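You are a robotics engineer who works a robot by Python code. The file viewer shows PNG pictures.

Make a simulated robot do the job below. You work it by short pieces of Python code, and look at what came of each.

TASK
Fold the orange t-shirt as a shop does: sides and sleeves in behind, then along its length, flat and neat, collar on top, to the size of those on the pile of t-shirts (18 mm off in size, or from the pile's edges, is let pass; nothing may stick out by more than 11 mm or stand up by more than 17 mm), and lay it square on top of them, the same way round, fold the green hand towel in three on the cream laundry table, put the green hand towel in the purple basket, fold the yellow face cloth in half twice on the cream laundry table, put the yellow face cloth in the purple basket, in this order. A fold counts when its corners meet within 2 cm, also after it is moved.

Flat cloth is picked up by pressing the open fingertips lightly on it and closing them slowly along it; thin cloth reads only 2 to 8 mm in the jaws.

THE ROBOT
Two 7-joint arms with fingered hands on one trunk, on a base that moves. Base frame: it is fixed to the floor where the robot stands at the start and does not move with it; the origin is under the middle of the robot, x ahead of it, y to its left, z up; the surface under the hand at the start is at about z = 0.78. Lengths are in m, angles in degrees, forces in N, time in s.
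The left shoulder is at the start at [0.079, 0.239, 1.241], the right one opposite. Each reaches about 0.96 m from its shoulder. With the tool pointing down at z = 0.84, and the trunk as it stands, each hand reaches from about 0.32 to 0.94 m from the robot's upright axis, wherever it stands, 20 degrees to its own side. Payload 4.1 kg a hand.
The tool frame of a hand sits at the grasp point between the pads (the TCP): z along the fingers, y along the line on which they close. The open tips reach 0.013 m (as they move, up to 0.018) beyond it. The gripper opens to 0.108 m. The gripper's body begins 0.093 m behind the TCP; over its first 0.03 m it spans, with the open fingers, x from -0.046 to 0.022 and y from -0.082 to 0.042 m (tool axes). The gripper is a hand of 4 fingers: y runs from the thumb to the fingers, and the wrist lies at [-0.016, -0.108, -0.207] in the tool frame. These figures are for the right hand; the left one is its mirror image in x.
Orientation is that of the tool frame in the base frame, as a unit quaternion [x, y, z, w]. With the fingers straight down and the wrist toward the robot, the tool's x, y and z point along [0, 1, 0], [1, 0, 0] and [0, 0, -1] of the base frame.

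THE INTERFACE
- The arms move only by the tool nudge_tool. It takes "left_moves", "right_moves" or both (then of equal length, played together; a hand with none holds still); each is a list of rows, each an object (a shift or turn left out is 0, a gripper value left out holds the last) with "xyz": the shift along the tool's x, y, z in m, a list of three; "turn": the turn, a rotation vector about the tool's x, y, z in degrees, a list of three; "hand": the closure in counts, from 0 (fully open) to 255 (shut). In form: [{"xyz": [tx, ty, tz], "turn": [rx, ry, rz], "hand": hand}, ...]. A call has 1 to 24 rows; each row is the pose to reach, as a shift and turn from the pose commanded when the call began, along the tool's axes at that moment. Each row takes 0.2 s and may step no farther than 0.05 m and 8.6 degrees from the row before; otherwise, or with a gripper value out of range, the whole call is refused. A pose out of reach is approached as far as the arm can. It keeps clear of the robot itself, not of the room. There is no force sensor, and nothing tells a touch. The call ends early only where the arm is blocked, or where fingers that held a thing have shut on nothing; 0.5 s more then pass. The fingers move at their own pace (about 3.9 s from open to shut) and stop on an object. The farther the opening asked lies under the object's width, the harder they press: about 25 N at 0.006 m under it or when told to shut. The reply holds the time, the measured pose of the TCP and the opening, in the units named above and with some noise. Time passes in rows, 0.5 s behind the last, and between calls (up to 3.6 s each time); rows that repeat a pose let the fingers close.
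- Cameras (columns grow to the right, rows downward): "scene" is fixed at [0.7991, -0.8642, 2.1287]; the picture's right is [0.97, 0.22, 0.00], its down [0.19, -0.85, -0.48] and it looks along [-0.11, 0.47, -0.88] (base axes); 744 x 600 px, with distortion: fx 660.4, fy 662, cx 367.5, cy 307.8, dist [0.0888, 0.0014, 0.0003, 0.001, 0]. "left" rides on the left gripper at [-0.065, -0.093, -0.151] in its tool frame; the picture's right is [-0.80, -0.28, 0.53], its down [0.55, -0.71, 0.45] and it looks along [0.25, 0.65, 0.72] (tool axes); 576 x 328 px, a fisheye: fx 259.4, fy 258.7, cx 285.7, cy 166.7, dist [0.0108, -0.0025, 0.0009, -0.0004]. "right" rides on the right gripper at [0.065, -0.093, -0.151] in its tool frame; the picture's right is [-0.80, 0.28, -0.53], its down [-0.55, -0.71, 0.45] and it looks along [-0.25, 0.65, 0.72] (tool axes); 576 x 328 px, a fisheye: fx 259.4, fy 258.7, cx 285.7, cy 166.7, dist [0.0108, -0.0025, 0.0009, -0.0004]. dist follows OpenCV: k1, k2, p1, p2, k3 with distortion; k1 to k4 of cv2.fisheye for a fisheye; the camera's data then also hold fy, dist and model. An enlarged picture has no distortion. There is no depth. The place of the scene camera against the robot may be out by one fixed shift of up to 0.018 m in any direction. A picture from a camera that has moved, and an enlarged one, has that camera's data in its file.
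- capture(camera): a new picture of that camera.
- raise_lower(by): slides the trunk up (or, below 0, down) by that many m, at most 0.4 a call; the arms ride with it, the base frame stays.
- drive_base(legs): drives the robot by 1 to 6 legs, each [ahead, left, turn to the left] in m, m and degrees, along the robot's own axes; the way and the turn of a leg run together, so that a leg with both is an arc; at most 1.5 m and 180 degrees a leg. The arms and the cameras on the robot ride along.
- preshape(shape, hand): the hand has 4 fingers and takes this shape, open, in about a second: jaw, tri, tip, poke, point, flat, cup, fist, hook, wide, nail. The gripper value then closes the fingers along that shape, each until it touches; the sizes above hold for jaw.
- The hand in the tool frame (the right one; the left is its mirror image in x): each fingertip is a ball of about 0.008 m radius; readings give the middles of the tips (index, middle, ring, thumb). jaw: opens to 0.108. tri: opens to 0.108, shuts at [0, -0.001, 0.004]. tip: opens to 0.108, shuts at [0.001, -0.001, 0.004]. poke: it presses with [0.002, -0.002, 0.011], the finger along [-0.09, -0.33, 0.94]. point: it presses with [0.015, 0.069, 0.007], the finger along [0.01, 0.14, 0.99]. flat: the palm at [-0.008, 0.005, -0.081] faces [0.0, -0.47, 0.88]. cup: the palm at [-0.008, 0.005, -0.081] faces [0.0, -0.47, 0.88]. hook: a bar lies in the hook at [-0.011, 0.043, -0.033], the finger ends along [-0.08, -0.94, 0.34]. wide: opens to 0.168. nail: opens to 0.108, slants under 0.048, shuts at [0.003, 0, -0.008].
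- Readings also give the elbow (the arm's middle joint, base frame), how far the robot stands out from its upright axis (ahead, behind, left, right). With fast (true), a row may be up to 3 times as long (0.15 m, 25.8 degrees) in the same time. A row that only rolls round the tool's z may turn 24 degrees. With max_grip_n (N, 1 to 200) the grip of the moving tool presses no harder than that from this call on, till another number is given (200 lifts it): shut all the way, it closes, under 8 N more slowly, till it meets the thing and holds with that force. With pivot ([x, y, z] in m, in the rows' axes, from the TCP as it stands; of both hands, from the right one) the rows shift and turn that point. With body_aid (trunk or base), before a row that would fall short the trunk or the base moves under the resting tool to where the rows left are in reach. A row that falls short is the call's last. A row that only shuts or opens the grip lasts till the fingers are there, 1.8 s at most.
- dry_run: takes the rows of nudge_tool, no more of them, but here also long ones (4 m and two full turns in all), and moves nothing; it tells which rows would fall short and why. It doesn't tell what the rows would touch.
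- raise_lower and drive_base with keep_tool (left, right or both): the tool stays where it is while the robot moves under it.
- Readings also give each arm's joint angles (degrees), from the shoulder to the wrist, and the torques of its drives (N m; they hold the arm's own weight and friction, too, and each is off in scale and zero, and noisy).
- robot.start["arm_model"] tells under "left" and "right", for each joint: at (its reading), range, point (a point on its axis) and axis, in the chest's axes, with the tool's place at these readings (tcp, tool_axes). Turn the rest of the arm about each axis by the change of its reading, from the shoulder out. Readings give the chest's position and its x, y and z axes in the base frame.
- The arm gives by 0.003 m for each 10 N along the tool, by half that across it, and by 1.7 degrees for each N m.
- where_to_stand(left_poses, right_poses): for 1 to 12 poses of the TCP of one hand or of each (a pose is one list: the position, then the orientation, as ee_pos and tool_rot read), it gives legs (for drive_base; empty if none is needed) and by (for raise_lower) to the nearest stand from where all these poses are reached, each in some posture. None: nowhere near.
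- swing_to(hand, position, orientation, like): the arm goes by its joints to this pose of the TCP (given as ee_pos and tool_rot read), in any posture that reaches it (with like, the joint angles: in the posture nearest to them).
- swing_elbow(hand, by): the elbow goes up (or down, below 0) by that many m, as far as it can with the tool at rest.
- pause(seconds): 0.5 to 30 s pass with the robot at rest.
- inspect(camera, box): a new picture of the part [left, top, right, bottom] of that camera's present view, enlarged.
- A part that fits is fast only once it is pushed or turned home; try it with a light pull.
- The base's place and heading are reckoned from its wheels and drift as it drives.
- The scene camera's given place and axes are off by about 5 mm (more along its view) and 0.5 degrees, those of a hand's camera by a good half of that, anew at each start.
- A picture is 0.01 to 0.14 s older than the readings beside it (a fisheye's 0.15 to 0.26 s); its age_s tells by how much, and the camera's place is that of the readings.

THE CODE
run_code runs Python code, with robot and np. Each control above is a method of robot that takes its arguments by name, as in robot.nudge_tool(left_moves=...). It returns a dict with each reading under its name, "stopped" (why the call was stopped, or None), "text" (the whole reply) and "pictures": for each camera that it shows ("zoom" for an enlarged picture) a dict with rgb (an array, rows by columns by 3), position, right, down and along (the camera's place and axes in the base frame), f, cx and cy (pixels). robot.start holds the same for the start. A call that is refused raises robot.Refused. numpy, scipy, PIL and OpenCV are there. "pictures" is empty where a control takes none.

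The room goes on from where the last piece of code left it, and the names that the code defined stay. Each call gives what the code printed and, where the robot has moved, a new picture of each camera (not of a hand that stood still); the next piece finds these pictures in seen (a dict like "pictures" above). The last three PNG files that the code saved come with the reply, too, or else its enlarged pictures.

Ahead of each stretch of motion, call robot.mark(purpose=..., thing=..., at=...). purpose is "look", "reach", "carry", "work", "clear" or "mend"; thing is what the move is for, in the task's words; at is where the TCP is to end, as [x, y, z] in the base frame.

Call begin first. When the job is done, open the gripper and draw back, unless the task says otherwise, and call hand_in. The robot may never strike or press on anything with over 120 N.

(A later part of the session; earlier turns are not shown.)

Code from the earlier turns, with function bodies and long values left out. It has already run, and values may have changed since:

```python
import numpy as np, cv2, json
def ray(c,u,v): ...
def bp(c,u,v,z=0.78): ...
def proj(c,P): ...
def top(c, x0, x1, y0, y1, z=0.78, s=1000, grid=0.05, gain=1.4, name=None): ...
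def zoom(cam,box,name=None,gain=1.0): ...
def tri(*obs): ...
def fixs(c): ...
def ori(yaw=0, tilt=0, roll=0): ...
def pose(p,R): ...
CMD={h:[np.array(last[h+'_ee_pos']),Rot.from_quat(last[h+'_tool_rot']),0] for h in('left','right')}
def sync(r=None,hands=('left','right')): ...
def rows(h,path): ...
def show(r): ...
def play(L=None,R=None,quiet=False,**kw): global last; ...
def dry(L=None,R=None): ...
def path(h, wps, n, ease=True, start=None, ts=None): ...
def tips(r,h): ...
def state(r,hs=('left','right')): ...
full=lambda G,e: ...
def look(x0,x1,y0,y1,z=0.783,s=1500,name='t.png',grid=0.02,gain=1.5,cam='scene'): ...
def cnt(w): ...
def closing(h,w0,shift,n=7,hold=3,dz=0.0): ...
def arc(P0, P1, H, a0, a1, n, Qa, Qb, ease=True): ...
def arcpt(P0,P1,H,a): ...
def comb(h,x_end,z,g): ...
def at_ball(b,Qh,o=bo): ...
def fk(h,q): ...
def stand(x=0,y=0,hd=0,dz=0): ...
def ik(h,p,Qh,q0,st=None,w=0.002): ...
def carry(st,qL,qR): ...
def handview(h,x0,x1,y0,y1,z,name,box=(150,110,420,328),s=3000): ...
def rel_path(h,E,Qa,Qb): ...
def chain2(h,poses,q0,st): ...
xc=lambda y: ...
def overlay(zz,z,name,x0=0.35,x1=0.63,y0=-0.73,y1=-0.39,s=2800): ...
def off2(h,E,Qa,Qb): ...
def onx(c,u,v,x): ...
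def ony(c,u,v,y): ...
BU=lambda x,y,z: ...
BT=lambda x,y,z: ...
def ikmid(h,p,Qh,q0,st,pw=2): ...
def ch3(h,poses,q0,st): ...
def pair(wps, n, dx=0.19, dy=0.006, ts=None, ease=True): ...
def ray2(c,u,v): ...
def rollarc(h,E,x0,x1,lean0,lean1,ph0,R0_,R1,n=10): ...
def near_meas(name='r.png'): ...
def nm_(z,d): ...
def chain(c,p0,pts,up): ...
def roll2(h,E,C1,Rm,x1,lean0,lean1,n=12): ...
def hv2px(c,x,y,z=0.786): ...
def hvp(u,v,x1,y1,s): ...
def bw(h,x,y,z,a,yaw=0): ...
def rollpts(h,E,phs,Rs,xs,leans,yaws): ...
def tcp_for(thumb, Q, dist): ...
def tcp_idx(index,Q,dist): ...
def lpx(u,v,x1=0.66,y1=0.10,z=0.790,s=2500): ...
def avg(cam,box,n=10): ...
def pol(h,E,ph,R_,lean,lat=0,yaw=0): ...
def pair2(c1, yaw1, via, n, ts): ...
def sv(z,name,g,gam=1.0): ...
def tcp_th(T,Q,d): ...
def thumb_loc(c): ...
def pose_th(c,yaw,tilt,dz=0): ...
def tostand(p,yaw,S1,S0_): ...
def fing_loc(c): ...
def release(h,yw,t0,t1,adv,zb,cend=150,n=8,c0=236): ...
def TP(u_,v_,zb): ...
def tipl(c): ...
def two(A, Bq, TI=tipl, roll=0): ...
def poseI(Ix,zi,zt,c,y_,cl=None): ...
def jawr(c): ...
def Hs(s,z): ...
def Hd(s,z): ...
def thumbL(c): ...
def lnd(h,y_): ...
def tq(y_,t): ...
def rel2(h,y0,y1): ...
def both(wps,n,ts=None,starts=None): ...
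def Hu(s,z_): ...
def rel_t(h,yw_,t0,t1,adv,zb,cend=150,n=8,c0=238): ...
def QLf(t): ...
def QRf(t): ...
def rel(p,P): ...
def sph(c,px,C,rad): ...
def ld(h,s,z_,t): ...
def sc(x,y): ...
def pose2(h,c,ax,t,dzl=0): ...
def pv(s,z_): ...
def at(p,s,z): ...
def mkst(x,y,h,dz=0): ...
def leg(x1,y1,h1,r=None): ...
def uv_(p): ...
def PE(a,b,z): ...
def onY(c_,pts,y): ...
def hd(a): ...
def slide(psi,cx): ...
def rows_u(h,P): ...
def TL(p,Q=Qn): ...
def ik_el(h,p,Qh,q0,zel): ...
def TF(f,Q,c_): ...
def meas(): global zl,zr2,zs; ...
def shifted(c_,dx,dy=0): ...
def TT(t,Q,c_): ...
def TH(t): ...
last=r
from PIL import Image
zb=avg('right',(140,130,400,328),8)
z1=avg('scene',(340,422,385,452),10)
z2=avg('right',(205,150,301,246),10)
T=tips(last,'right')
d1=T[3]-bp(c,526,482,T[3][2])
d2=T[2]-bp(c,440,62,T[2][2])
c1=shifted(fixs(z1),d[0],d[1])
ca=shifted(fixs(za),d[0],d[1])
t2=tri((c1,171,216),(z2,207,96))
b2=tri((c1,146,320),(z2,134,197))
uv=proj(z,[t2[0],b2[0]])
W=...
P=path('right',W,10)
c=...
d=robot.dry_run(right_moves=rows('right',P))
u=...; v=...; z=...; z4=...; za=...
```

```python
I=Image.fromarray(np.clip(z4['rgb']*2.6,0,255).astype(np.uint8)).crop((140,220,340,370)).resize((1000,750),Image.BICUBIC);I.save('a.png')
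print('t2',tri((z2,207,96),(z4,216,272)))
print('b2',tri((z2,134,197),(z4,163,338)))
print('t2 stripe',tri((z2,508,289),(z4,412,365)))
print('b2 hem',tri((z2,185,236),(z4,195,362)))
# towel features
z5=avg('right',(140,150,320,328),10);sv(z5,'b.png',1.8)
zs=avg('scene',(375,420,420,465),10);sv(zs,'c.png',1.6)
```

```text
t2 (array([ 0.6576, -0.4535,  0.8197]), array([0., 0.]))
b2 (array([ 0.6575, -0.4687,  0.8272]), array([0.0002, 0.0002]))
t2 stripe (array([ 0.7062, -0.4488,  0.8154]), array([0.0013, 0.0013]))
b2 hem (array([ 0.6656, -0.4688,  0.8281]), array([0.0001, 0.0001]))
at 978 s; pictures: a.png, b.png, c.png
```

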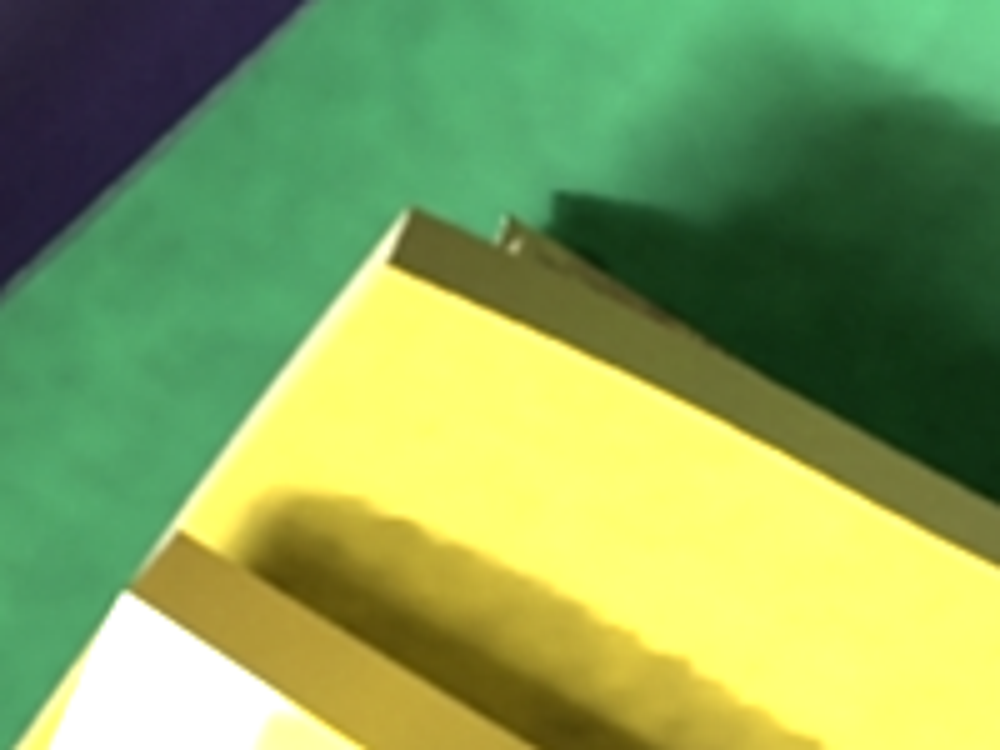

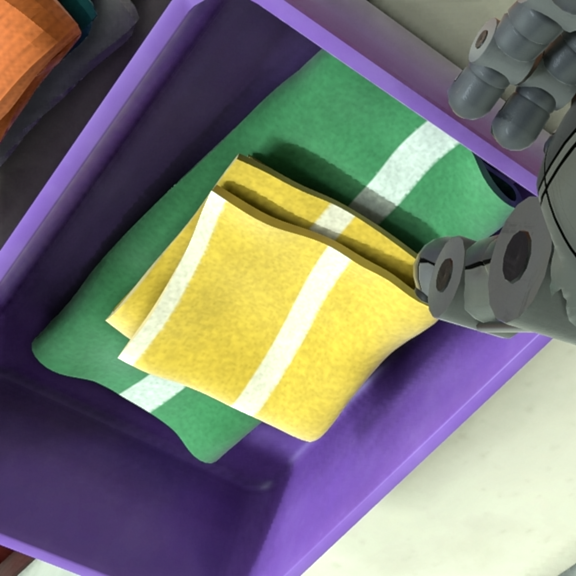

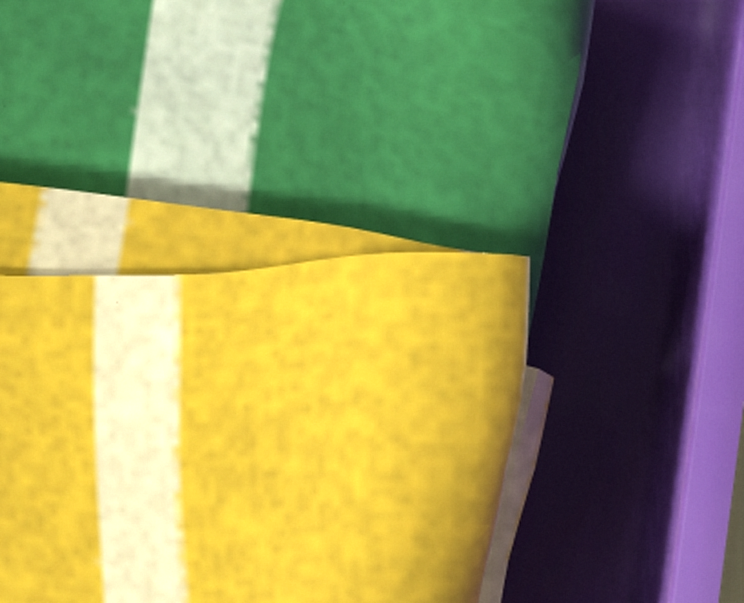

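```python
import cv2
from scipy.ndimage import map_coordinates,gaussian_filter
def samp(c,X,Y,zv):
    uv=proj(c,np.c_[X.ravel(),Y.ravel(),np.full(X.size,zv)])
    g=c['rgb'][...,1].astype(float)
    return map_coordinates(g,[uv[:,1],uv[:,0]],order=1,mode='nearest').reshape(X.shape)
for (x0,x1,y0,y1) in [(0.657,0.69,-0.449,-0.432),(0.66,0.68,-0.445,-0.425)]:
    X,Y=np.meshgrid(np.arange(x0,x1,0.0003),np.arange(y0,y1,0.0003))
    out=[]
    for zv in np.arange(0.790,0.812,0.001):
        A=samp(z2,X,Y,zv);B=samp(z4,X,Y,zv)
        a=gaussian_filter(A,1.2)-gaussian_filter(A,6);b=gaussian_filter(B,1.2)-gaussian_filter(B,6)
        out.append((round(zv,3),round(np.corrcoef(a.ravel(),b.ravel())[0,1],2),round(np.corrcoef(A.ravel(),B.ravel())[0,1],3)))
    print(out)
for zv in (0.798,0.80,0.803,0.806,0.81):
    print(zv,np.round(bp(z4,242,263,zv),4),np.round(bp(z4,251,258,zv),4))
print(tri((z2,209,90),(z4,222,262)),tri((z2,139,188),(z4,176,326)))
```

```text
[(np.float64(0.79), np.float64(0.04), np.float64(0.153)), (np.float64(0.791), np.float64(0.04), np.float64(0.269)), (np.float64(0.792), np.float64(0.02), np.float64(0.37)), (np.float64(0.793), np.float64(0.0), np.float64(0.457)), (np.float64(0.794), np.float64(-0.02), np.float64(0.534)), (np.float64(0.795), np.float64(-0.03), np.float64(0.604)), (np.float64(0.796), np.float64(-0.05), np.float64(0.669)), (np.float64(0.797), np.float64(-0.07), np.float64(0.728)), (np.float64(0.798), np.float64(-0.07), np.float64(0.782)), (np.float64(0.799), np.float64(-0.02), np.float64(0.831)), (np.float64(0.8), np.float64(0.09), np.float64(0.877)), (np.float64(0.801), np.float64(0.27), np.float64(0.917)), (np.float64(0.802), np.float64(0.5), np.float64(0.949)), (np.float64(0.803), np.float64(0.68), np.float64(0.971)), (np.float64(0.804),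 np.float64(0.75), np.float64(0.979)), (np.float64(0.805), np.float64(0.68), np.float64(0.973)), (np.float64(0.806), np.float64(0.52), np.float64(0.956)), (np.float64(0.807), np.float64(0.33), np.float64(0.93)), (np.float64(0.808), np.float64(0.14), np.float64(0.898)), (np.float64(0.809), np.float64(-0.02), np.float64(0.864)), (np.float64(0.81), np.float64(-0.11), np.float64(0.829)), (np.float64(0.811), np.float64(-0.16), np.float64(0.795)), (np.float64(0.812), np.float64(-0.18), np.float64(0.762))]
[(np.float64(0.79), np.float64(0.03), np.float64(-0.018)), (np.float64(0.791), np.float64(0.05), np.float64(0.001)), (np.float64(0.792), np.float64(0.09), np.float64(0.025)), (np.float64(0.793), np.float64(0.14), np.float64(0.067)), (np.float64(0.794), np.float64(0.18), np.float64(0.133)), (np.float64(0.795), np.float64(0.19), np.float64(0.231)), (np.float64(0.796), np.float64(0.16), np.float64(0.365)), (np.float64(0.797), np.float64(0.12), np.float64(0.504)), (np.float64(0.798), np.float64(0.1), np.float64(0.62)), (np.float64(0.799), np.float64(0.12), np.float64(0.714)), (np.float64(0.8), np.float64(0.18), np.float64(0.791)), (np.float64(0.801), np.float64(0.29), np.float64(0.856)), (np.float64(0.802), np.float64(0.43), np.float64(0.905)), (np.float64(0.803), np.float64(0.59), np.float64(0.937)), (np.float64(0.804), np.float64(0.69), np.float64(0.949)), (np.float64(0.805), np.float64(0.66), np.float64(0.939)), (np.float64(0.806), np.float64(0.53), np.float64(0.912)), (np.float64(0.807), np.float64(0.35), np.float64(0.875)), (np.float64(0.808), np.float64(0.19), np.float64(0.831)), (np.float64(0.809), np.float64(0.07), np.float64(0.783)), (np.float64(0.81), np.float64(-0.03), np.float64(0.733)), (np.float64(0.811), np.float64(-0.1), np.float64(0.684)), (np.float64(0.812), np.float64(-0.16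), np.float64(0.638))]
0.798 [ 0.6631 -0.4626  0.798 ] [ 0.6639 -0.4602  0.798 ]
0.8 [ 0.6629 -0.4612  0.8   ] [ 0.6637 -0.4588  0.8   ]
0.803 [ 0.6625 -0.4592  0.803 ] [ 0.6633 -0.4569  0.803 ]
0.806 [ 0.6621 -0.4572  0.806 ] [ 0.6629 -0.4549  0.806 ]
0.81 [ 0.6616 -0.4546  0.81  ] [ 0.6624 -0.4523  0.81  ]
(array([ 0.6575, -0.4526,  0.8167]), array([0.0001, 0.0001])) (array([ 0.6581, -0.4678,  0.8229]), array([0.0002, 0.0002]))
at 978 s; pictures: none, as the robot has not moved
```

```python
def sampb(c,X,Y,Z):
    uv=proj(c,np.c_[X.ravel(),Y.ravel(),np.broadcast_to(Z,X.shape).ravel()])
    g=np.log(c['rgb'].astype(float).sum(2)+5)
    ok=(uv[:,0]>=0).all() and (uv[:,1]>=0).all() and (uv[:,0]<g.shape[1]).all() and (uv[:,1]<g.shape[0]).all()
    return map_coordinates(g,[uv[:,1],uv[:,0]],order=1,mode='nearest').reshape(X.shape),ok
def hgt(cA,cB,x,y,w=0.007,zr=(0.80,0.84)):
    X,Y=np.meshgrid(np.arange(x-w,x+w,0.0003),np.arange(y-w,y+w,0.0003));best=(-1,0,0)
    for sl in (-0.3,-0.15,0,0.15,0.3):
      for zv in np.arange(zr[0],zr[1],0.0005):
        Z=zv+sl*(Y-y)
        A,o1=sampb(cA,X,Y,Z);B,o2=sampb(cB,X,Y,Z)
        if not(o1 and o2):continue
        a=gaussian_filter(A,1)-gaussian_filter(A,5);b=gaussian_filter(B,1)-gaussian_filter(B,5)
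        k=np.corrcoef(a.ravel(),b.ravel())[0,1]
        if k>best[0]:best=(k,zv,sl)
    return best
z6=avg('right',(160,215,256,311),10)
for y in (-0.478,-0.49,-0.505,-0.52,-0.54,-0.56):
    print(y,[tuple(np.round(hgt(zb,z6,x,y),4).tolist()) for x in (0.68,0.695,0.735)])
for x in (0.668,0.68,0.695):print('t2',x,np.round(hgt(z2,z4,x,-0.4575,w=0.004),4))
```

```text
-0.478 [(0.8338, 0.825, 0.15), (0.8195, 0.8235, 0.15), (0.1839, 0.8335, -0.3)]
-0.49 [(0.9033, 0.8245, 0.0), (0.8814, 0.823, 0.0), (0.1889, 0.8395, -0.3)]
-0.505 [(0.9755, 0.8245, 0.0), (0.8757, 0.823, 0.0), (0.4814, 0.823, 0.15)]
-0.52 [(0.9788, 0.826, -0.15), (0.8585, 0.8235, -0.15), (0.9514, 0.823, 0.0)]
-0.54 [(0.9347, 0.8295, -0.15), (0.9103, 0.8265, -0.15), (0.9851, 0.8265, -0.3)]
-0.56 [(0.8179, 0.8255, 0.3), (0.9609, 0.831, -0.15), (0.9247, 0.8305, 0.15)]
t2 0.668 [0.9475 0.819  0.    ]
t2 0.68 [ 0.9229  0.818  -0.15  ]
t2 0.695 [ 0.4276  0.817  -0.3   ]
at 978 s; pictures: 3119_zoom.png, 3120_zoom.png, 3121_zoom.png
```

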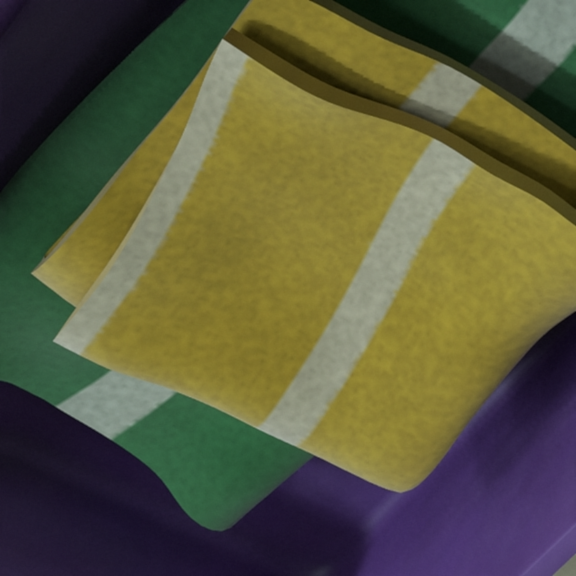

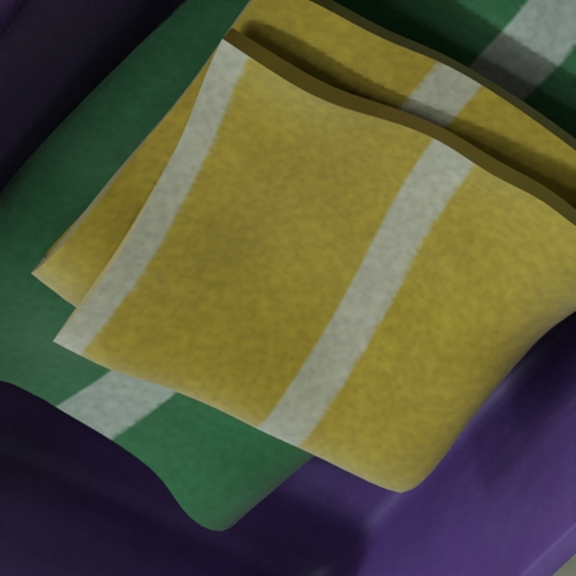

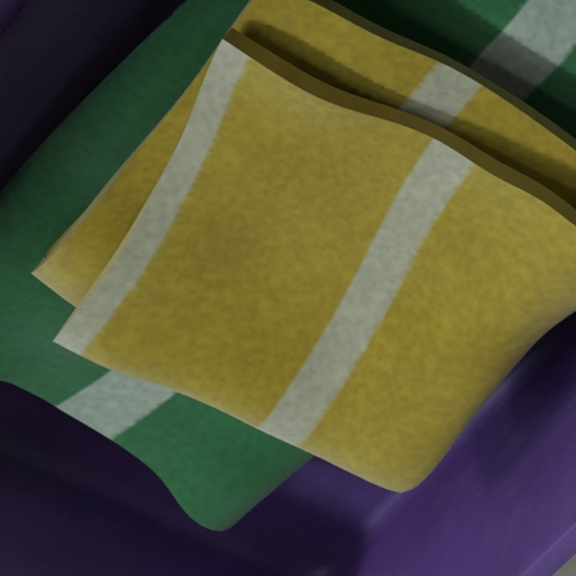

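```python
Q=ori(95,-24);c=165
def FP(x,y,zb_,Q=Q,c=c): return np.array([x,y,zb_+0.008])-Q.apply(fing_loc(c))
W=[(FP(0.69,-0.41,0.885,ori(95,-44)),ori(95,-44),None),(FP(0.681,-0.47,0.86,ori(95,-28)),ori(95,-28),None),(FP(0.679,-0.481,0.836),Q,None)]
P=path('right',W,10)
P+=[(FP(0.679,-0.481,z_),Q,None) for z_ in (0.828,0.822,0.8185,0.8175)]
P+=[(FP(0.679+0.0004*i,-0.481+0.0025*i,0.8175),Q,None) for i in (1,2,3,4)]
for p,q,_ in P:
    f=p+q.apply(fing_loc(165));k=p+q.apply([0,0.06,-0.05]);t=p+q.apply(thumb_loc(165))
    print(np.round(p,4),'f',np.round(f,4),'k',np.round(k,3),'t',np.round(t,3))
d=robot.dry_run(right_moves=rows('right',P));print(d['text'][:300])
if 'every row' in d['text']:
    robot.mark(purpose='work',thing='yellow face cloth',at=[float(v) for v in P[-1][0]])
    r=play(R=P)
    print(tips(r,'right'))
    z=robot.capture(camera='right')['pictures']['right'];u,v=proj(z,[t2[0]])[0];print(u,v,z['position'])
    z7=avg('right',(u-40,v-30,u+56,v+66),10);sv(z7,'b.png',1.8)
    za2=avg('scene',(325,420,425,530),8);sv(za2,'a.png',1.5)
```

```text
[ 0.6987 -0.3622  0.915 ] f [ 0.6977 -0.3505  0.8906] k [ 0.692 -0.287  0.893] t [ 0.702 -0.379  0.936]
[ 0.6969 -0.3785  0.9149] f [ 0.6958 -0.3657  0.8912] k [ 0.69  -0.303  0.897] t [ 0.7   -0.397  0.935]
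[ 0.6948 -0.3975  0.9148] f [ 0.6936 -0.3833  0.8919] k [ 0.688 -0.321  0.902] t [ 0.698 -0.417  0.934]
[ 0.6925 -0.4179  0.9146] f [ 0.6911 -0.4022  0.8927] k [ 0.686 -0.341  0.907] t [ 0.696 -0.439  0.932]
[ 0.6899 -0.4387  0.913 ] f [ 0.6884 -0.4214  0.8924] k [ 0.683 -0.361  0.911] t [ 0.694 -0.461  0.929]
[ 0.6872 -0.4599  0.906 ] f [ 0.6856 -0.4409  0.8869] k [ 0.68  -0.382  0.91 ] t [ 0.691 -0.483  0.92 ]
[ 0.6848 -0.4781  0.8956] f [ 0.683  -0.4577  0.878 ] k [ 0.678 -0.401  0.906] t [ 0.689 -0.502  0.908]
[ 0.683  -0.4912  0.8845] f [ 0.6811 -0.4696  0.8684] k [ 0.676 -0.415  0.9  ] t [ 0.687 -0.516  0.895]
[ 0.6817 -0.4992  0.8711] f [ 0.6798 -0.4769  0.8559] k [ 0.675 -0.424  0.89 ] t [ 0.686 -0.525  0.881]
[ 0.681  -0.5037  0.8585] f [ 0.679 -0.481  0.844] k [ 0.674 -0.429  0.88 ] t [ 0.685 -0.529  0.867]
[ 0.681  -0.5037  0.8505] f [ 0.679 -0.481  0.836] k [ 0.674 -0.429  0.872] t [ 0.685 -0.529  0.859]
[ 0.681  -0.5037  0.8445] f [ 0.679 -0.481  0.83 ] k [ 0.674 -0.429  0.866] t [ 0.685 -0.529  0.853]
[ 0.681  -0.5037  0.841 ] f [ 0.679  -0.481   0.8265] k [ 0.674 -0.429  0.862] t [ 0.685 -0.529  0.85 ]
[ 0.681  -0.5037  0.84  ] f [ 0.679  -0.481   0.8255] k [ 0.674 -0.429  0.861] t [ 0.685 -0.529  0.849]
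[ 0.6814 -0.5012  0.84  ] f [ 0.6794 -0.4785  0.8255] k [ 0.675 -0.426  0.861] t [ 0.685 -0.527  0.849]
[ 0.6818 -0.4987  0.84  ] f [ 0.6798 -0.476   0.8255] k [ 0.675 -0.424  0.861] t [ 0.686 -0.524  0.849]
[ 0.6822 -0.4962  0.84  ] f [ 0.6802 -0.4735  0.8255] k [ 0.676 -0.421  0.861] t [ 0.686 -0.522  0.849]
[ 0.6826 -0.4937  0.84  ] f [ 0.6806 -0.471   0.8255] k [ 0.676 -0.419  0.861] t [ 0.687 -0.519  0.849]
every row is in reach
right fingertips at the last pose, as now bent (base frame): [[0.672, -0.472, 0.826], [0.691, -0.472, 0.825], [0.708, -0.467, 0.829], [0.687, -0.52, 0.848]]
left [0.751, 0.0532, 0.92] err mm [ 0.2 -1.  -0.1] rot [0.1 0.  0.1] w 0.1037 elbow [0.404, 0.372, 1.013]
right [0.6822, -0.4942, 0.8399] err mm [-0.4 -0.5 -0.1] rot [-0.2  0.3 -0.3] w 0.0371 elbow [0.405, -0.659, 1.178]
t 982.6 out [0.67, 0.29, 0.56, 0.63] chest [0.1286, -0.0992, 1.242]
[[ 0.6712 -0.473   0.8256]
 [ 0.69   -0.4705  0.8263]
 [ 0.7073 -0.4677  0.8292]
 [ 0.6873 -0.5189  0.8483]]
277.70406065093476 157.67241525498113 [ 0.6201 -0.5236  1.0158]
at 983 s; pictures: scene, right, b.png, a.png
```

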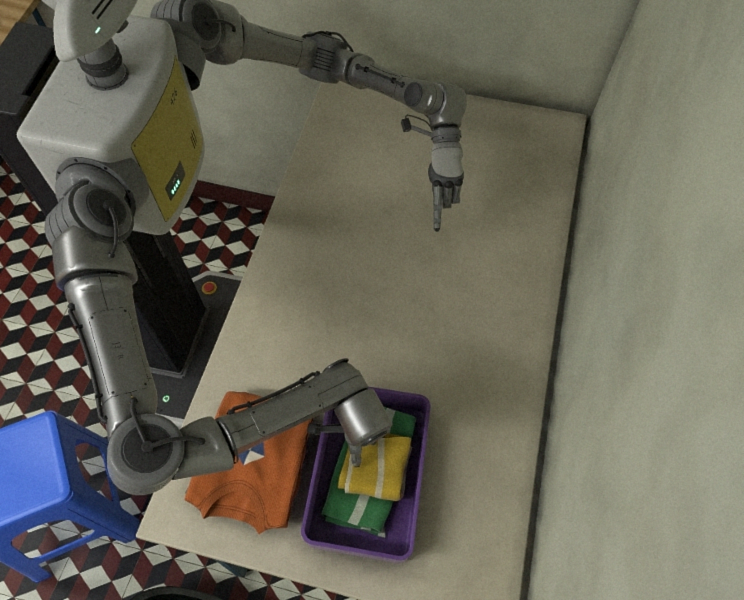

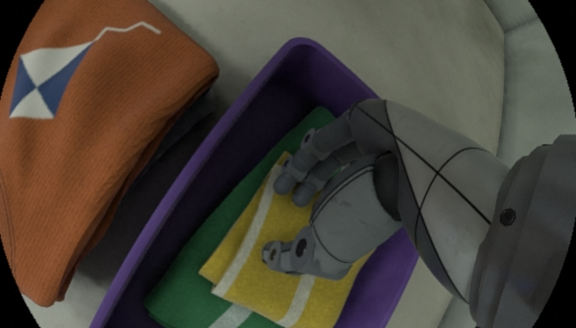

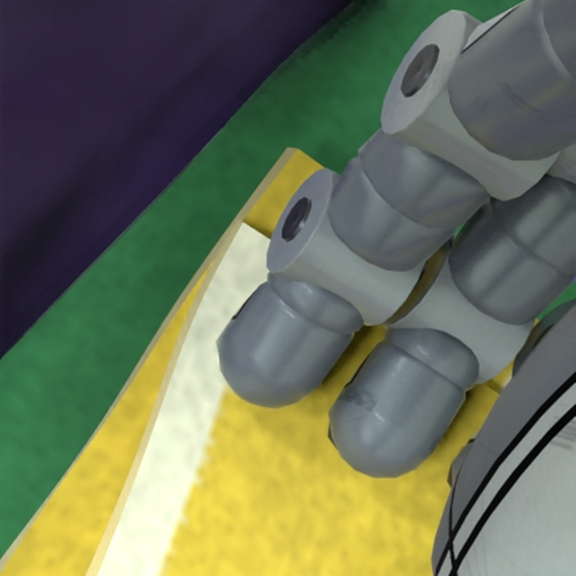

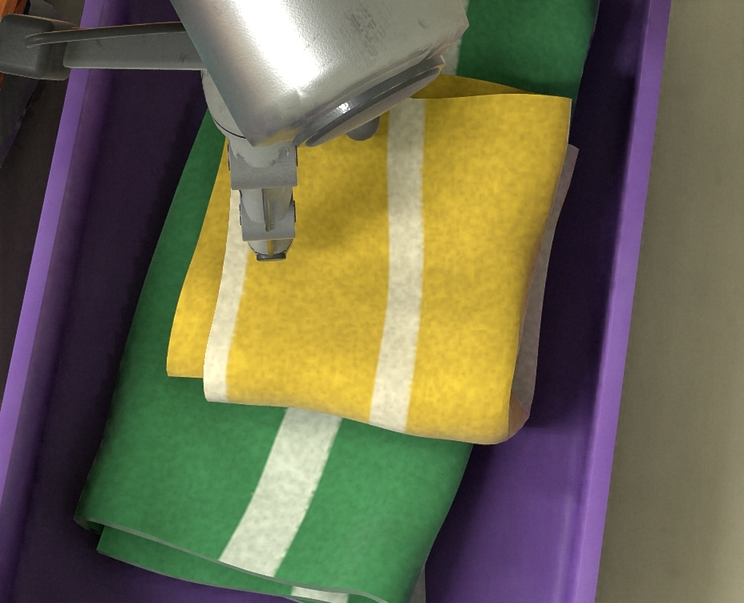

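```python
za3=avg('scene',(315,395,435,545),8);sv(za3,'a.png',1.5);sv(za,'b.png',1.5)
def g(z):return np.clip(z['rgb']*1.5,0,255)
Image.fromarray((0.5*g(za)+0.5*g(za3)).astype(np.uint8)).save('c.png')
```

```text
at 983 s; pictures: a.png, b.png, c.png
```

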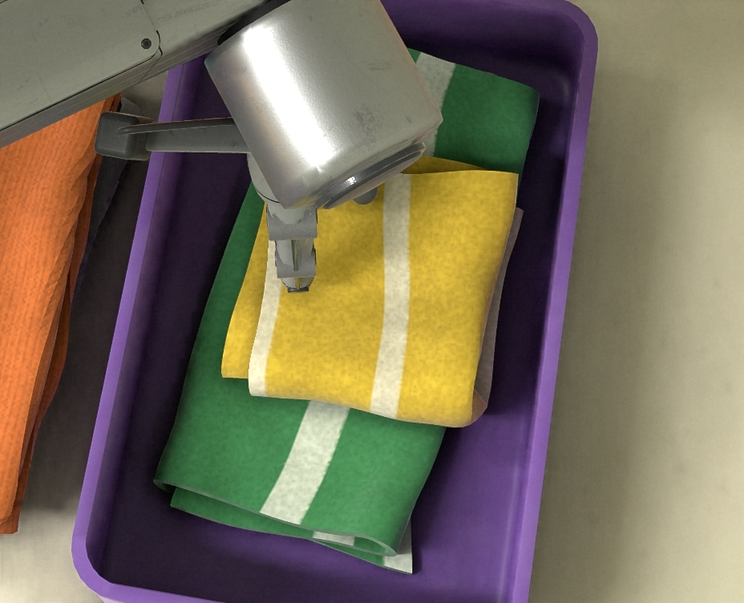

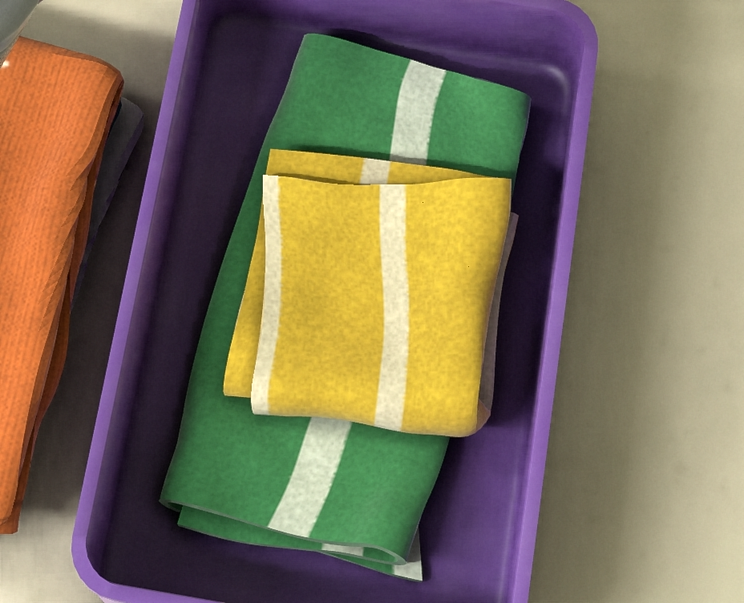

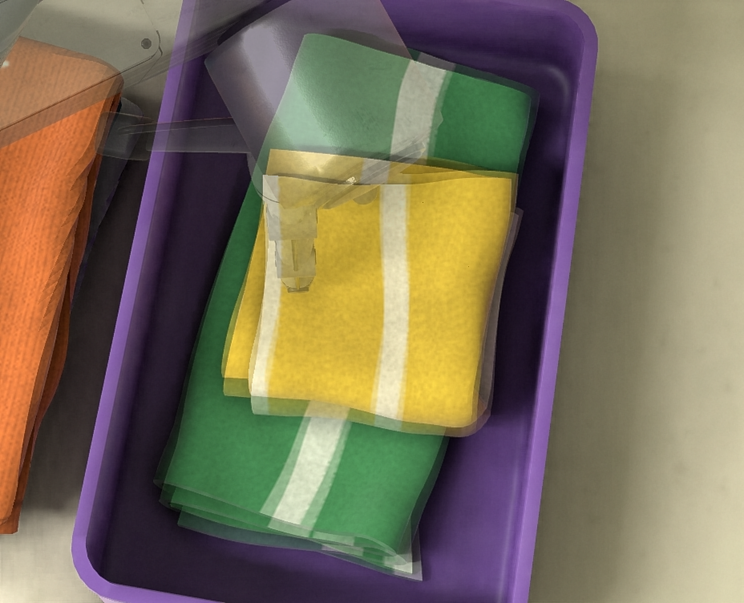

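```python
z8=avg('right',(165,140,335,328),8)
I=top(z8,0.62,0.72,-0.60,-0.43,z=0.821,s=5500,grid=0.02,gain=1.8,name='a.png')
ca3=shifted(fixs(za3),d[0] if not isinstance(d,dict) else -0.007,0.001)
top(ca3,0.62,0.72,-0.60,-0.43,z=0.821,s=5500,grid=0.02,gain=1.5,name='b.png')
print(np.round(bp(z7,293,149,0.819),4),np.round(bp(z7,245,222,0.824),4))
for c_ in (165,120,100,80,60):print(c_,np.round(thumb_loc(c_),4),np.round(fing_loc(c_),4))
print(last['right_fingertips'])
```

```text
[ 0.6597 -0.4451  0.819 ] [ 0.6591 -0.4598  0.824 ]
165 [-0.0018 -0.0274  0.0026] [0.     0.0267 0.004 ]
120 [-0.0032 -0.0365  0.0025] [0.     0.0361 0.004 ]
100 [-0.0039 -0.0406  0.0024] [0.     0.0402 0.004 ]
80 [-0.0045 -0.0447  0.0023] [0.     0.0444 0.004 ]
60 [-0.0051 -0.0488  0.0022] [0.     0.0485 0.004 ]
[[0.0091, 0.026, 0.0041], [-0.0098, 0.0265, 0.003], [-0.0273, 0.0265, -0.0003], [-0.003, -0.0263, 0.0026]]
at 983 s; pictures: a.png, b.png
```

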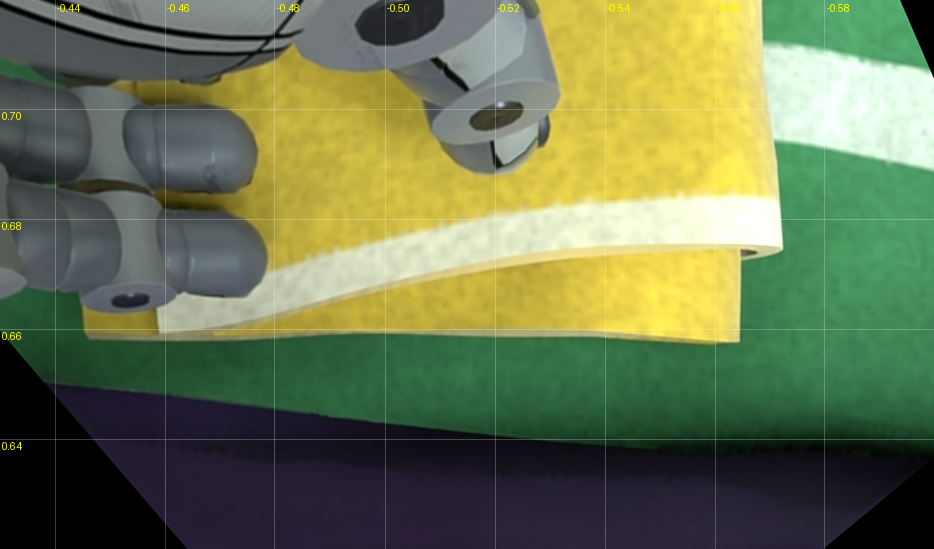

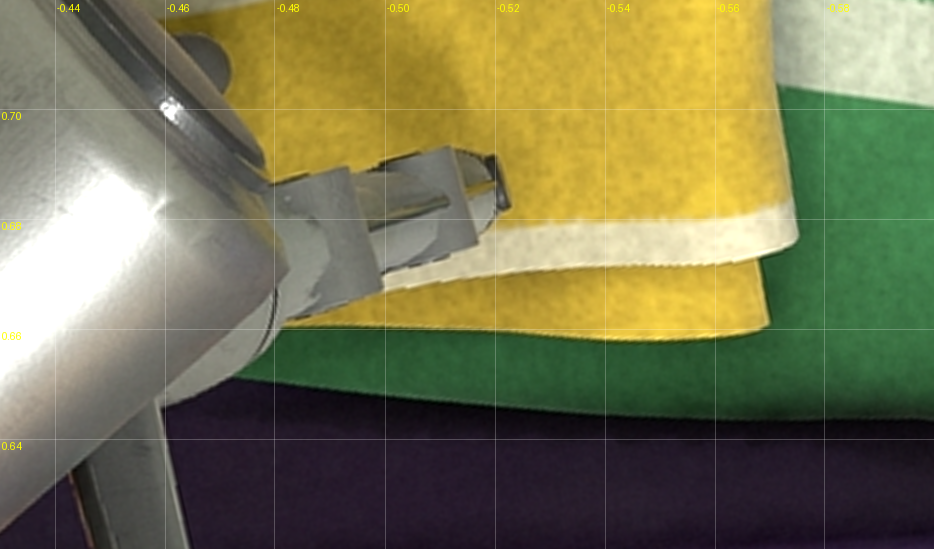

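```python
c0=137;c1=110
def IL(c):return fing_loc(c)+np.array([0.009,0,0])
Qs=ori(70.5,6.2)
tp=np.array([0.6603,-0.5385,0.820])
p0=tp-Qs.apply(thumb_loc(c0));print('index',p0+Qs.apply(IL(c0)))
i0=CMD['right'][0]+CMD['right'][1].apply(IL(165));i1=p0+Qs.apply(IL(c0))
Qm=ori(82,-8)
W=[(i0+[0,0,0.012]-ori(94,-23).apply(IL(163)),ori(94,-23),163),((i0+i1)/2+[0,0,0.022]-Qm.apply(IL(148)),Qm,146),(p0+[0,0,0.017],Qs,c0)]
P=path('right',W,8)
P+=[(p0+[0,0,dz],Qs,c0) for dz in (0.009,0.003,0)]
for k in range(1,6):
    c_=c0+(c1-c0)*k/5;cl=c0+(c1-c0)*min(1,(k-0.3)/4.7)
    P.append((tp-Qs.apply(thumb_loc(cl)),Qs,c_))
for p,q,c_ in P:
    print(np.round(p,4),round(c_),'i',np.round(p+q.apply(IL(c_)),4),'t',np.round(p+q.apply(thumb_loc(c_)),4))
dd=robot.dry_run(right_moves=rows('right',P));print(dd['text'][:300])
```

```text
index [ 0.6711 -0.473   0.8256]
[ 0.6824 -0.4942  0.8494] 164 i [ 0.6717 -0.4717  0.835 ] t [ 0.6863 -0.5203  0.8579]
[ 0.6817 -0.4955  0.8531] 160 i [ 0.672  -0.4712  0.8397] t [ 0.6845 -0.523   0.8605]
[ 0.6797 -0.4986  0.8549] 154 i [ 0.6718 -0.4714  0.8433] t [ 0.6807 -0.5278  0.8602]
[ 0.677  -0.5019  0.8557] 148 i [ 0.6714 -0.472   0.8465] t [ 0.6759 -0.5328  0.8584]
[ 0.6746 -0.504   0.8549] 144 i [ 0.6714 -0.4722  0.8483] t [ 0.6712 -0.5356  0.855 ]
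[ 0.6722 -0.5055  0.8514] 141 i [ 0.6713 -0.4726  0.8472] t [ 0.6668 -0.5374  0.849 ]
[ 0.6701 -0.5064  0.8469] 139 i [ 0.6712 -0.4729  0.8449] t [ 0.663  -0.5382  0.8423]
[ 0.6686 -0.5069  0.8431] 137 i [ 0.6711 -0.473   0.8426] t [ 0.6603 -0.5385  0.837 ]
[ 0.6686 -0.5069  0.8351] 137 i [ 0.6711 -0.473   0.8346] t [ 0.6603 -0.5385  0.829 ]
[ 0.6686 -0.5069  0.8291] 137 i [ 0.6711 -0.473   0.8286] t [ 0.6603 -0.5385  0.823 ]
[ 0.6686 -0.5069  0.8261] 137 i [ 0.6711 -0.473   0.8256] t [ 0.6603 -0.5385  0.82  ]
[ 0.6688 -0.5061  0.8262] 132 i [ 0.6716 -0.4711  0.8258] t [ 0.6602 -0.5388  0.82  ]
[ 0.669  -0.5049  0.8263] 126 i [ 0.6722 -0.4689  0.826 ] t [ 0.6603 -0.5387  0.82  ]
[ 0.6692 -0.5037  0.8264] 121 i [ 0.6728 -0.4667  0.8263] t [ 0.6603 -0.5386  0.82  ]
[ 0.6694 -0.5026  0.8265] 115 i [ 0.6734 -0.4645  0.8265] t [ 0.6603 -0.5386  0.82  ]
[ 0.6697 -0.5014  0.8266] 110 i [ 0.674  -0.4623  0.8267] t [ 0.6603 -0.5385  0.82  ]
every row is in reach
right fingertips at the last pose, as now bent (base frame): [[0.67, -0.474, 0.826], [0.688, -0.479, 0.826], [0.705, -0.486, 0.83], [0.663, -0.527, 0.821]]
at 983 s; pictures: scene
```

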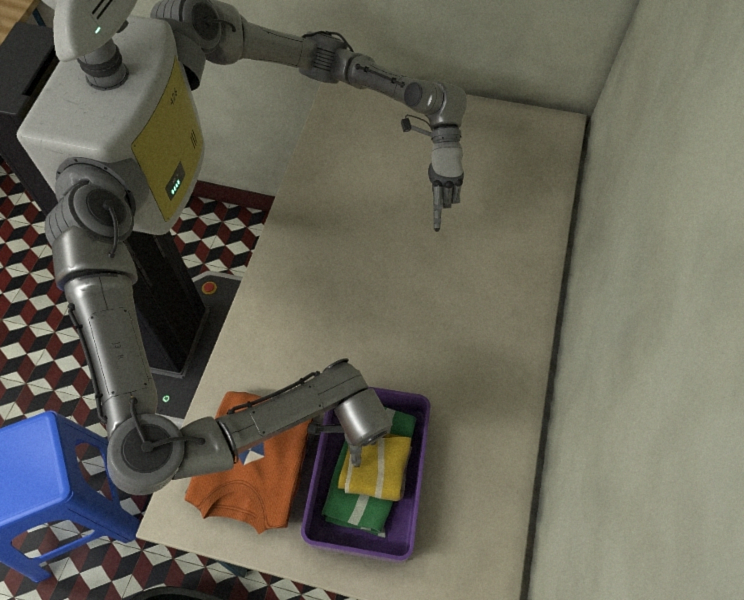

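```python
robot.mark(purpose='work',thing='yellow face cloth',at=[float(v) for v in p0])
r=play(R=P[:11]);print(np.round(tips(r,'right'),4))
z9=avg('right',(205,120,355,300),8);sv(z9,'b.png',1.9)
I=top(z9,0.62,0.72,-0.60,-0.43,z=0.821,s=5500,grid=0.02,gain=1.8,name='a.png')
```

```text
left [0.7509, 0.0529, 0.9203] err mm [ 0.1 -1.3  0.2] rot [ 0.1 -0.1  0.1] w 0.1037 elbow [0.404, 0.372, 1.013]
right [0.6684, -0.507, 0.8266] err mm [-0.2 -0.1  0.5] rot [ 0.1 -0.1  0.2] w 0.0486 elbow [0.329, -0.691, 1.164]
t 985.1 out [0.67, 0.29, 0.56, 0.66] chest [0.1281, -0.0996, 1.242]
[[ 0.671  -0.4729  0.826 ]
 [ 0.6888 -0.4787  0.8262]
 [ 0.7054 -0.4856  0.8298]
 [ 0.6595 -0.5384  0.8201]]
at 985 s; pictures: scene, right, b.png, a.png
```

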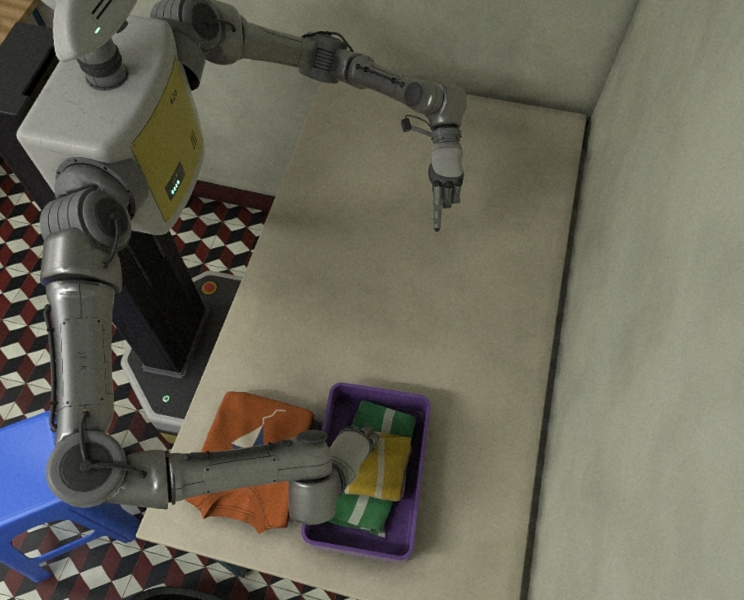

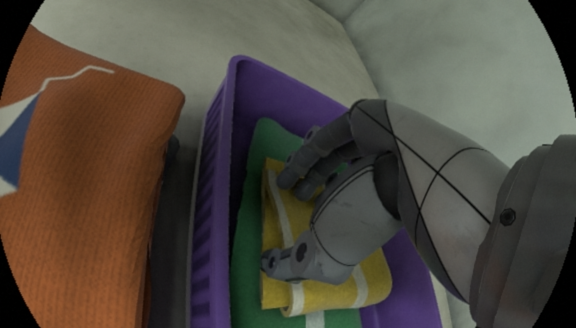

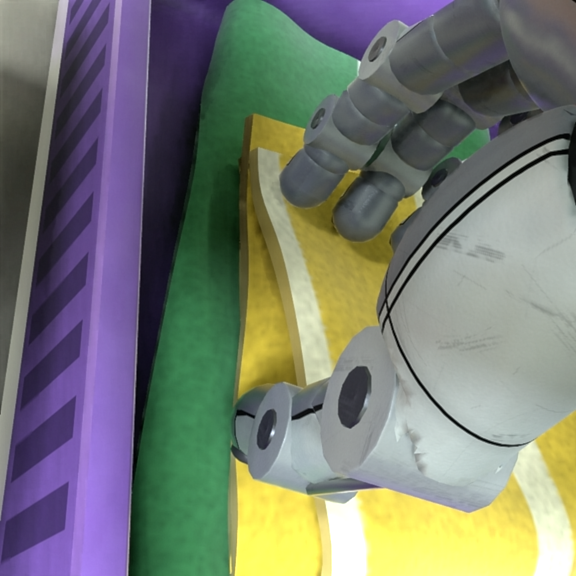

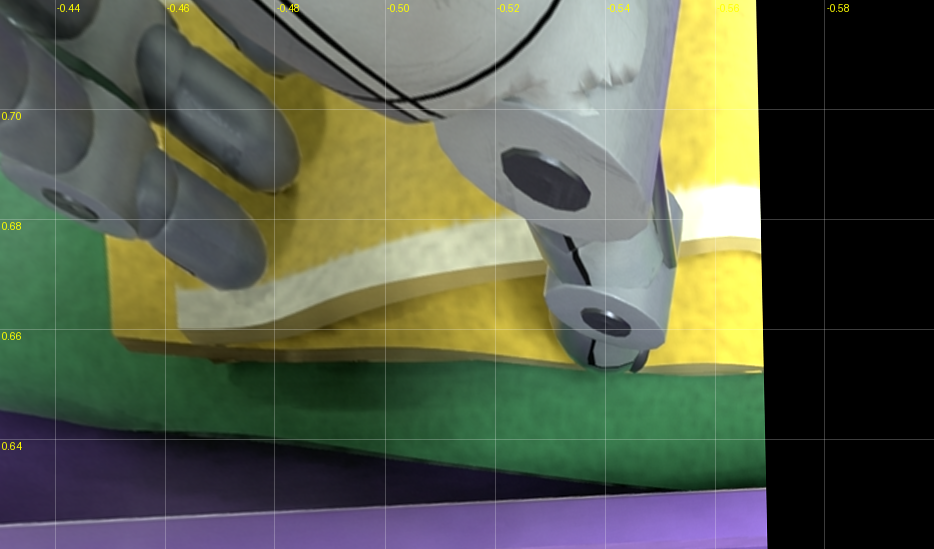

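```python
z10=avg('right',(222,225,318,321),10);sv(z10,'a.png',1.7)
for (x,y) in [(0.665,-0.515),(0.666,-0.522),(0.666,-0.556)]:
    print(x,y,np.round(hgt(z8,z10,x,y,w=0.004,zr=(0.795,0.83)),4))
for (x,y) in [(0.650,-0.50),(0.648,-0.52),(0.648,-0.54),(0.648,-0.555)]:
    print('towel',x,y,np.round(hgt(z8,z9,x,y,w=0.005,zr=(0.785,0.815)),4))
z11=avg('right',(235,135,331,231),10);sv(z11,'b.png',2.2)
print(z10['position'],z8['position'])
```

```text
0.665 -0.515 [0.7464 0.8085 0.15  ]
0.666 -0.522 [0.1321 0.8045 0.15  ]
0.666 -0.556 [ 0.8227  0.809  -0.15  ]
towel 0.65 -0.5 [ 0.8768  0.7985 -0.15  ]
towel 0.648 -0.52 [0.9358 0.799  0.    ]
towel 0.648 -0.54 [0.7743 0.794  0.3   ]
towel 0.648 -0.555 [ 0.8467  0.793  -0.15  ]
[ 0.5707 -0.589   0.9662] [ 0.6201 -0.5236  1.0158]
at 985 s; pictures: a.png, b.png
```

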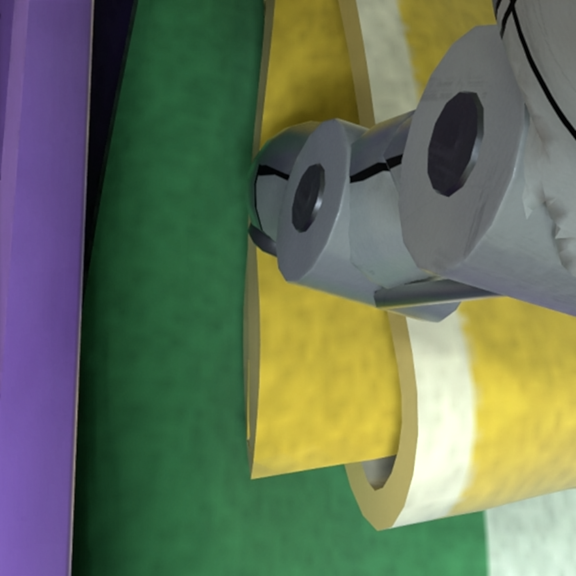

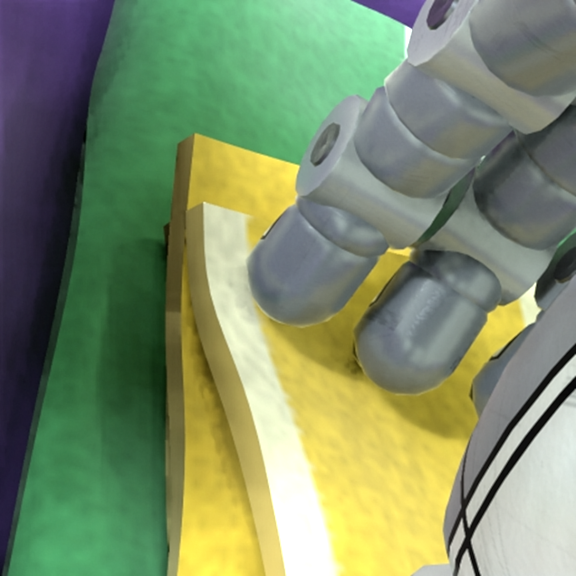

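```python
Q2=ori(70.5,15.2)
ii=CMD['right'][0]+CMD['right'][1].apply(IL(c0))
P=[]
for t_ in (9.5,12.8,15.2):
    q=ori(70.5,t_);P.append((ii-q.apply(IL(c0)),q,c0))
tp2=P[-1][0]+Q2.apply(thumb_loc(c0));print(tp2)
for c_,cl,t_ in ((128,130,14.6),(119,121,14.0),(110,112,13.4),(110,110,13.2)):
    q=ori(70.5,t_);P.append((tp2-q.apply(thumb_loc(cl)),q,c_))
for p,q,c_ in P:
    print(np.round(p,4),round(c_),'i',np.round(p+q.apply(IL(c_)),4),'t',np.round(p+q.apply(thumb_loc(c_)),4))
dd=robot.dry_run(right_moves=rows('right',P));print(dd['text'][:100])
if 'every row' in dd['text']:
    robot.mark(purpose='work',thing='yellow face cloth',at=[float(v) for v in P[-1][0]])
    r=play(R=P);print(np.round(tips(r,'right'),4))
    z12=avg('right',(195,120,355,328),8);sv(z12,'b.png',1.9)
    z13=avg('right',(235,130,331,226),10);sv(z13,'c.png',2.2)
    I=top(z12,0.62,0.72,-0.60,-0.43,z=0.821,s=5500,grid=0.02,gain=1.8,name='a.png')
```

```text
[ 0.6609 -0.5369  0.8098]
[ 0.6686 -0.5068  0.8242] 137 i [ 0.6711 -0.473   0.8256] t [ 0.6604 -0.5381  0.8162]
[ 0.6687 -0.5067  0.8223] 137 i [ 0.6711 -0.473   0.8256] t [ 0.6607 -0.5375  0.8125]
[ 0.6687 -0.5066  0.821 ] 137 i [ 0.6711 -0.473   0.8256] t [ 0.6609 -0.5369  0.8098]
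[ 0.669  -0.5051  0.821 ] 128 i [ 0.672  -0.4697  0.8258] t [ 0.6608 -0.5373  0.8097]
[ 0.6694 -0.5032  0.821 ] 119 i [ 0.673  -0.4661  0.8259] t [ 0.6608 -0.5373  0.8098]
[ 0.6698 -0.5013  0.8211] 110 i [ 0.674  -0.4624  0.826 ] t [ 0.6608 -0.5373  0.8098]
[ 0.6699 -0.5009  0.821 ] 110 i [ 0.6741 -0.462   0.8258] t [ 0.6609 -0.5369  0.8098]
every row is in reach
right fingertips at the last pose, as now bent (base frame): [[0.672, -0.468, 
left [0.7509, 0.0532, 0.9201] err mm [ 0.1 -1.   0. ] rot [0.1 0.  0.1] w 0.1037 elbow [0.405, 0.372, 1.012]
right [0.6694, -0.5009, 0.8216] err mm [-0.5 -0.   0.6] rot [-0.   0.1 -0.1] w 0.0611 elbow [0.324, -0.69, 1.149]
t 986.8 out [0.67, 0.29, 0.56, 0.66] chest [0.128, -0.0992, 1.2405]
[[ 0.6727 -0.4621  0.8258]
 [ 0.6918 -0.4673  0.8262]
 [ 0.7082 -0.474   0.8304]
 [ 0.6611 -0.5374  0.8093]]
at 987 s; pictures: scene, right, b.png, c.png, a.png
```

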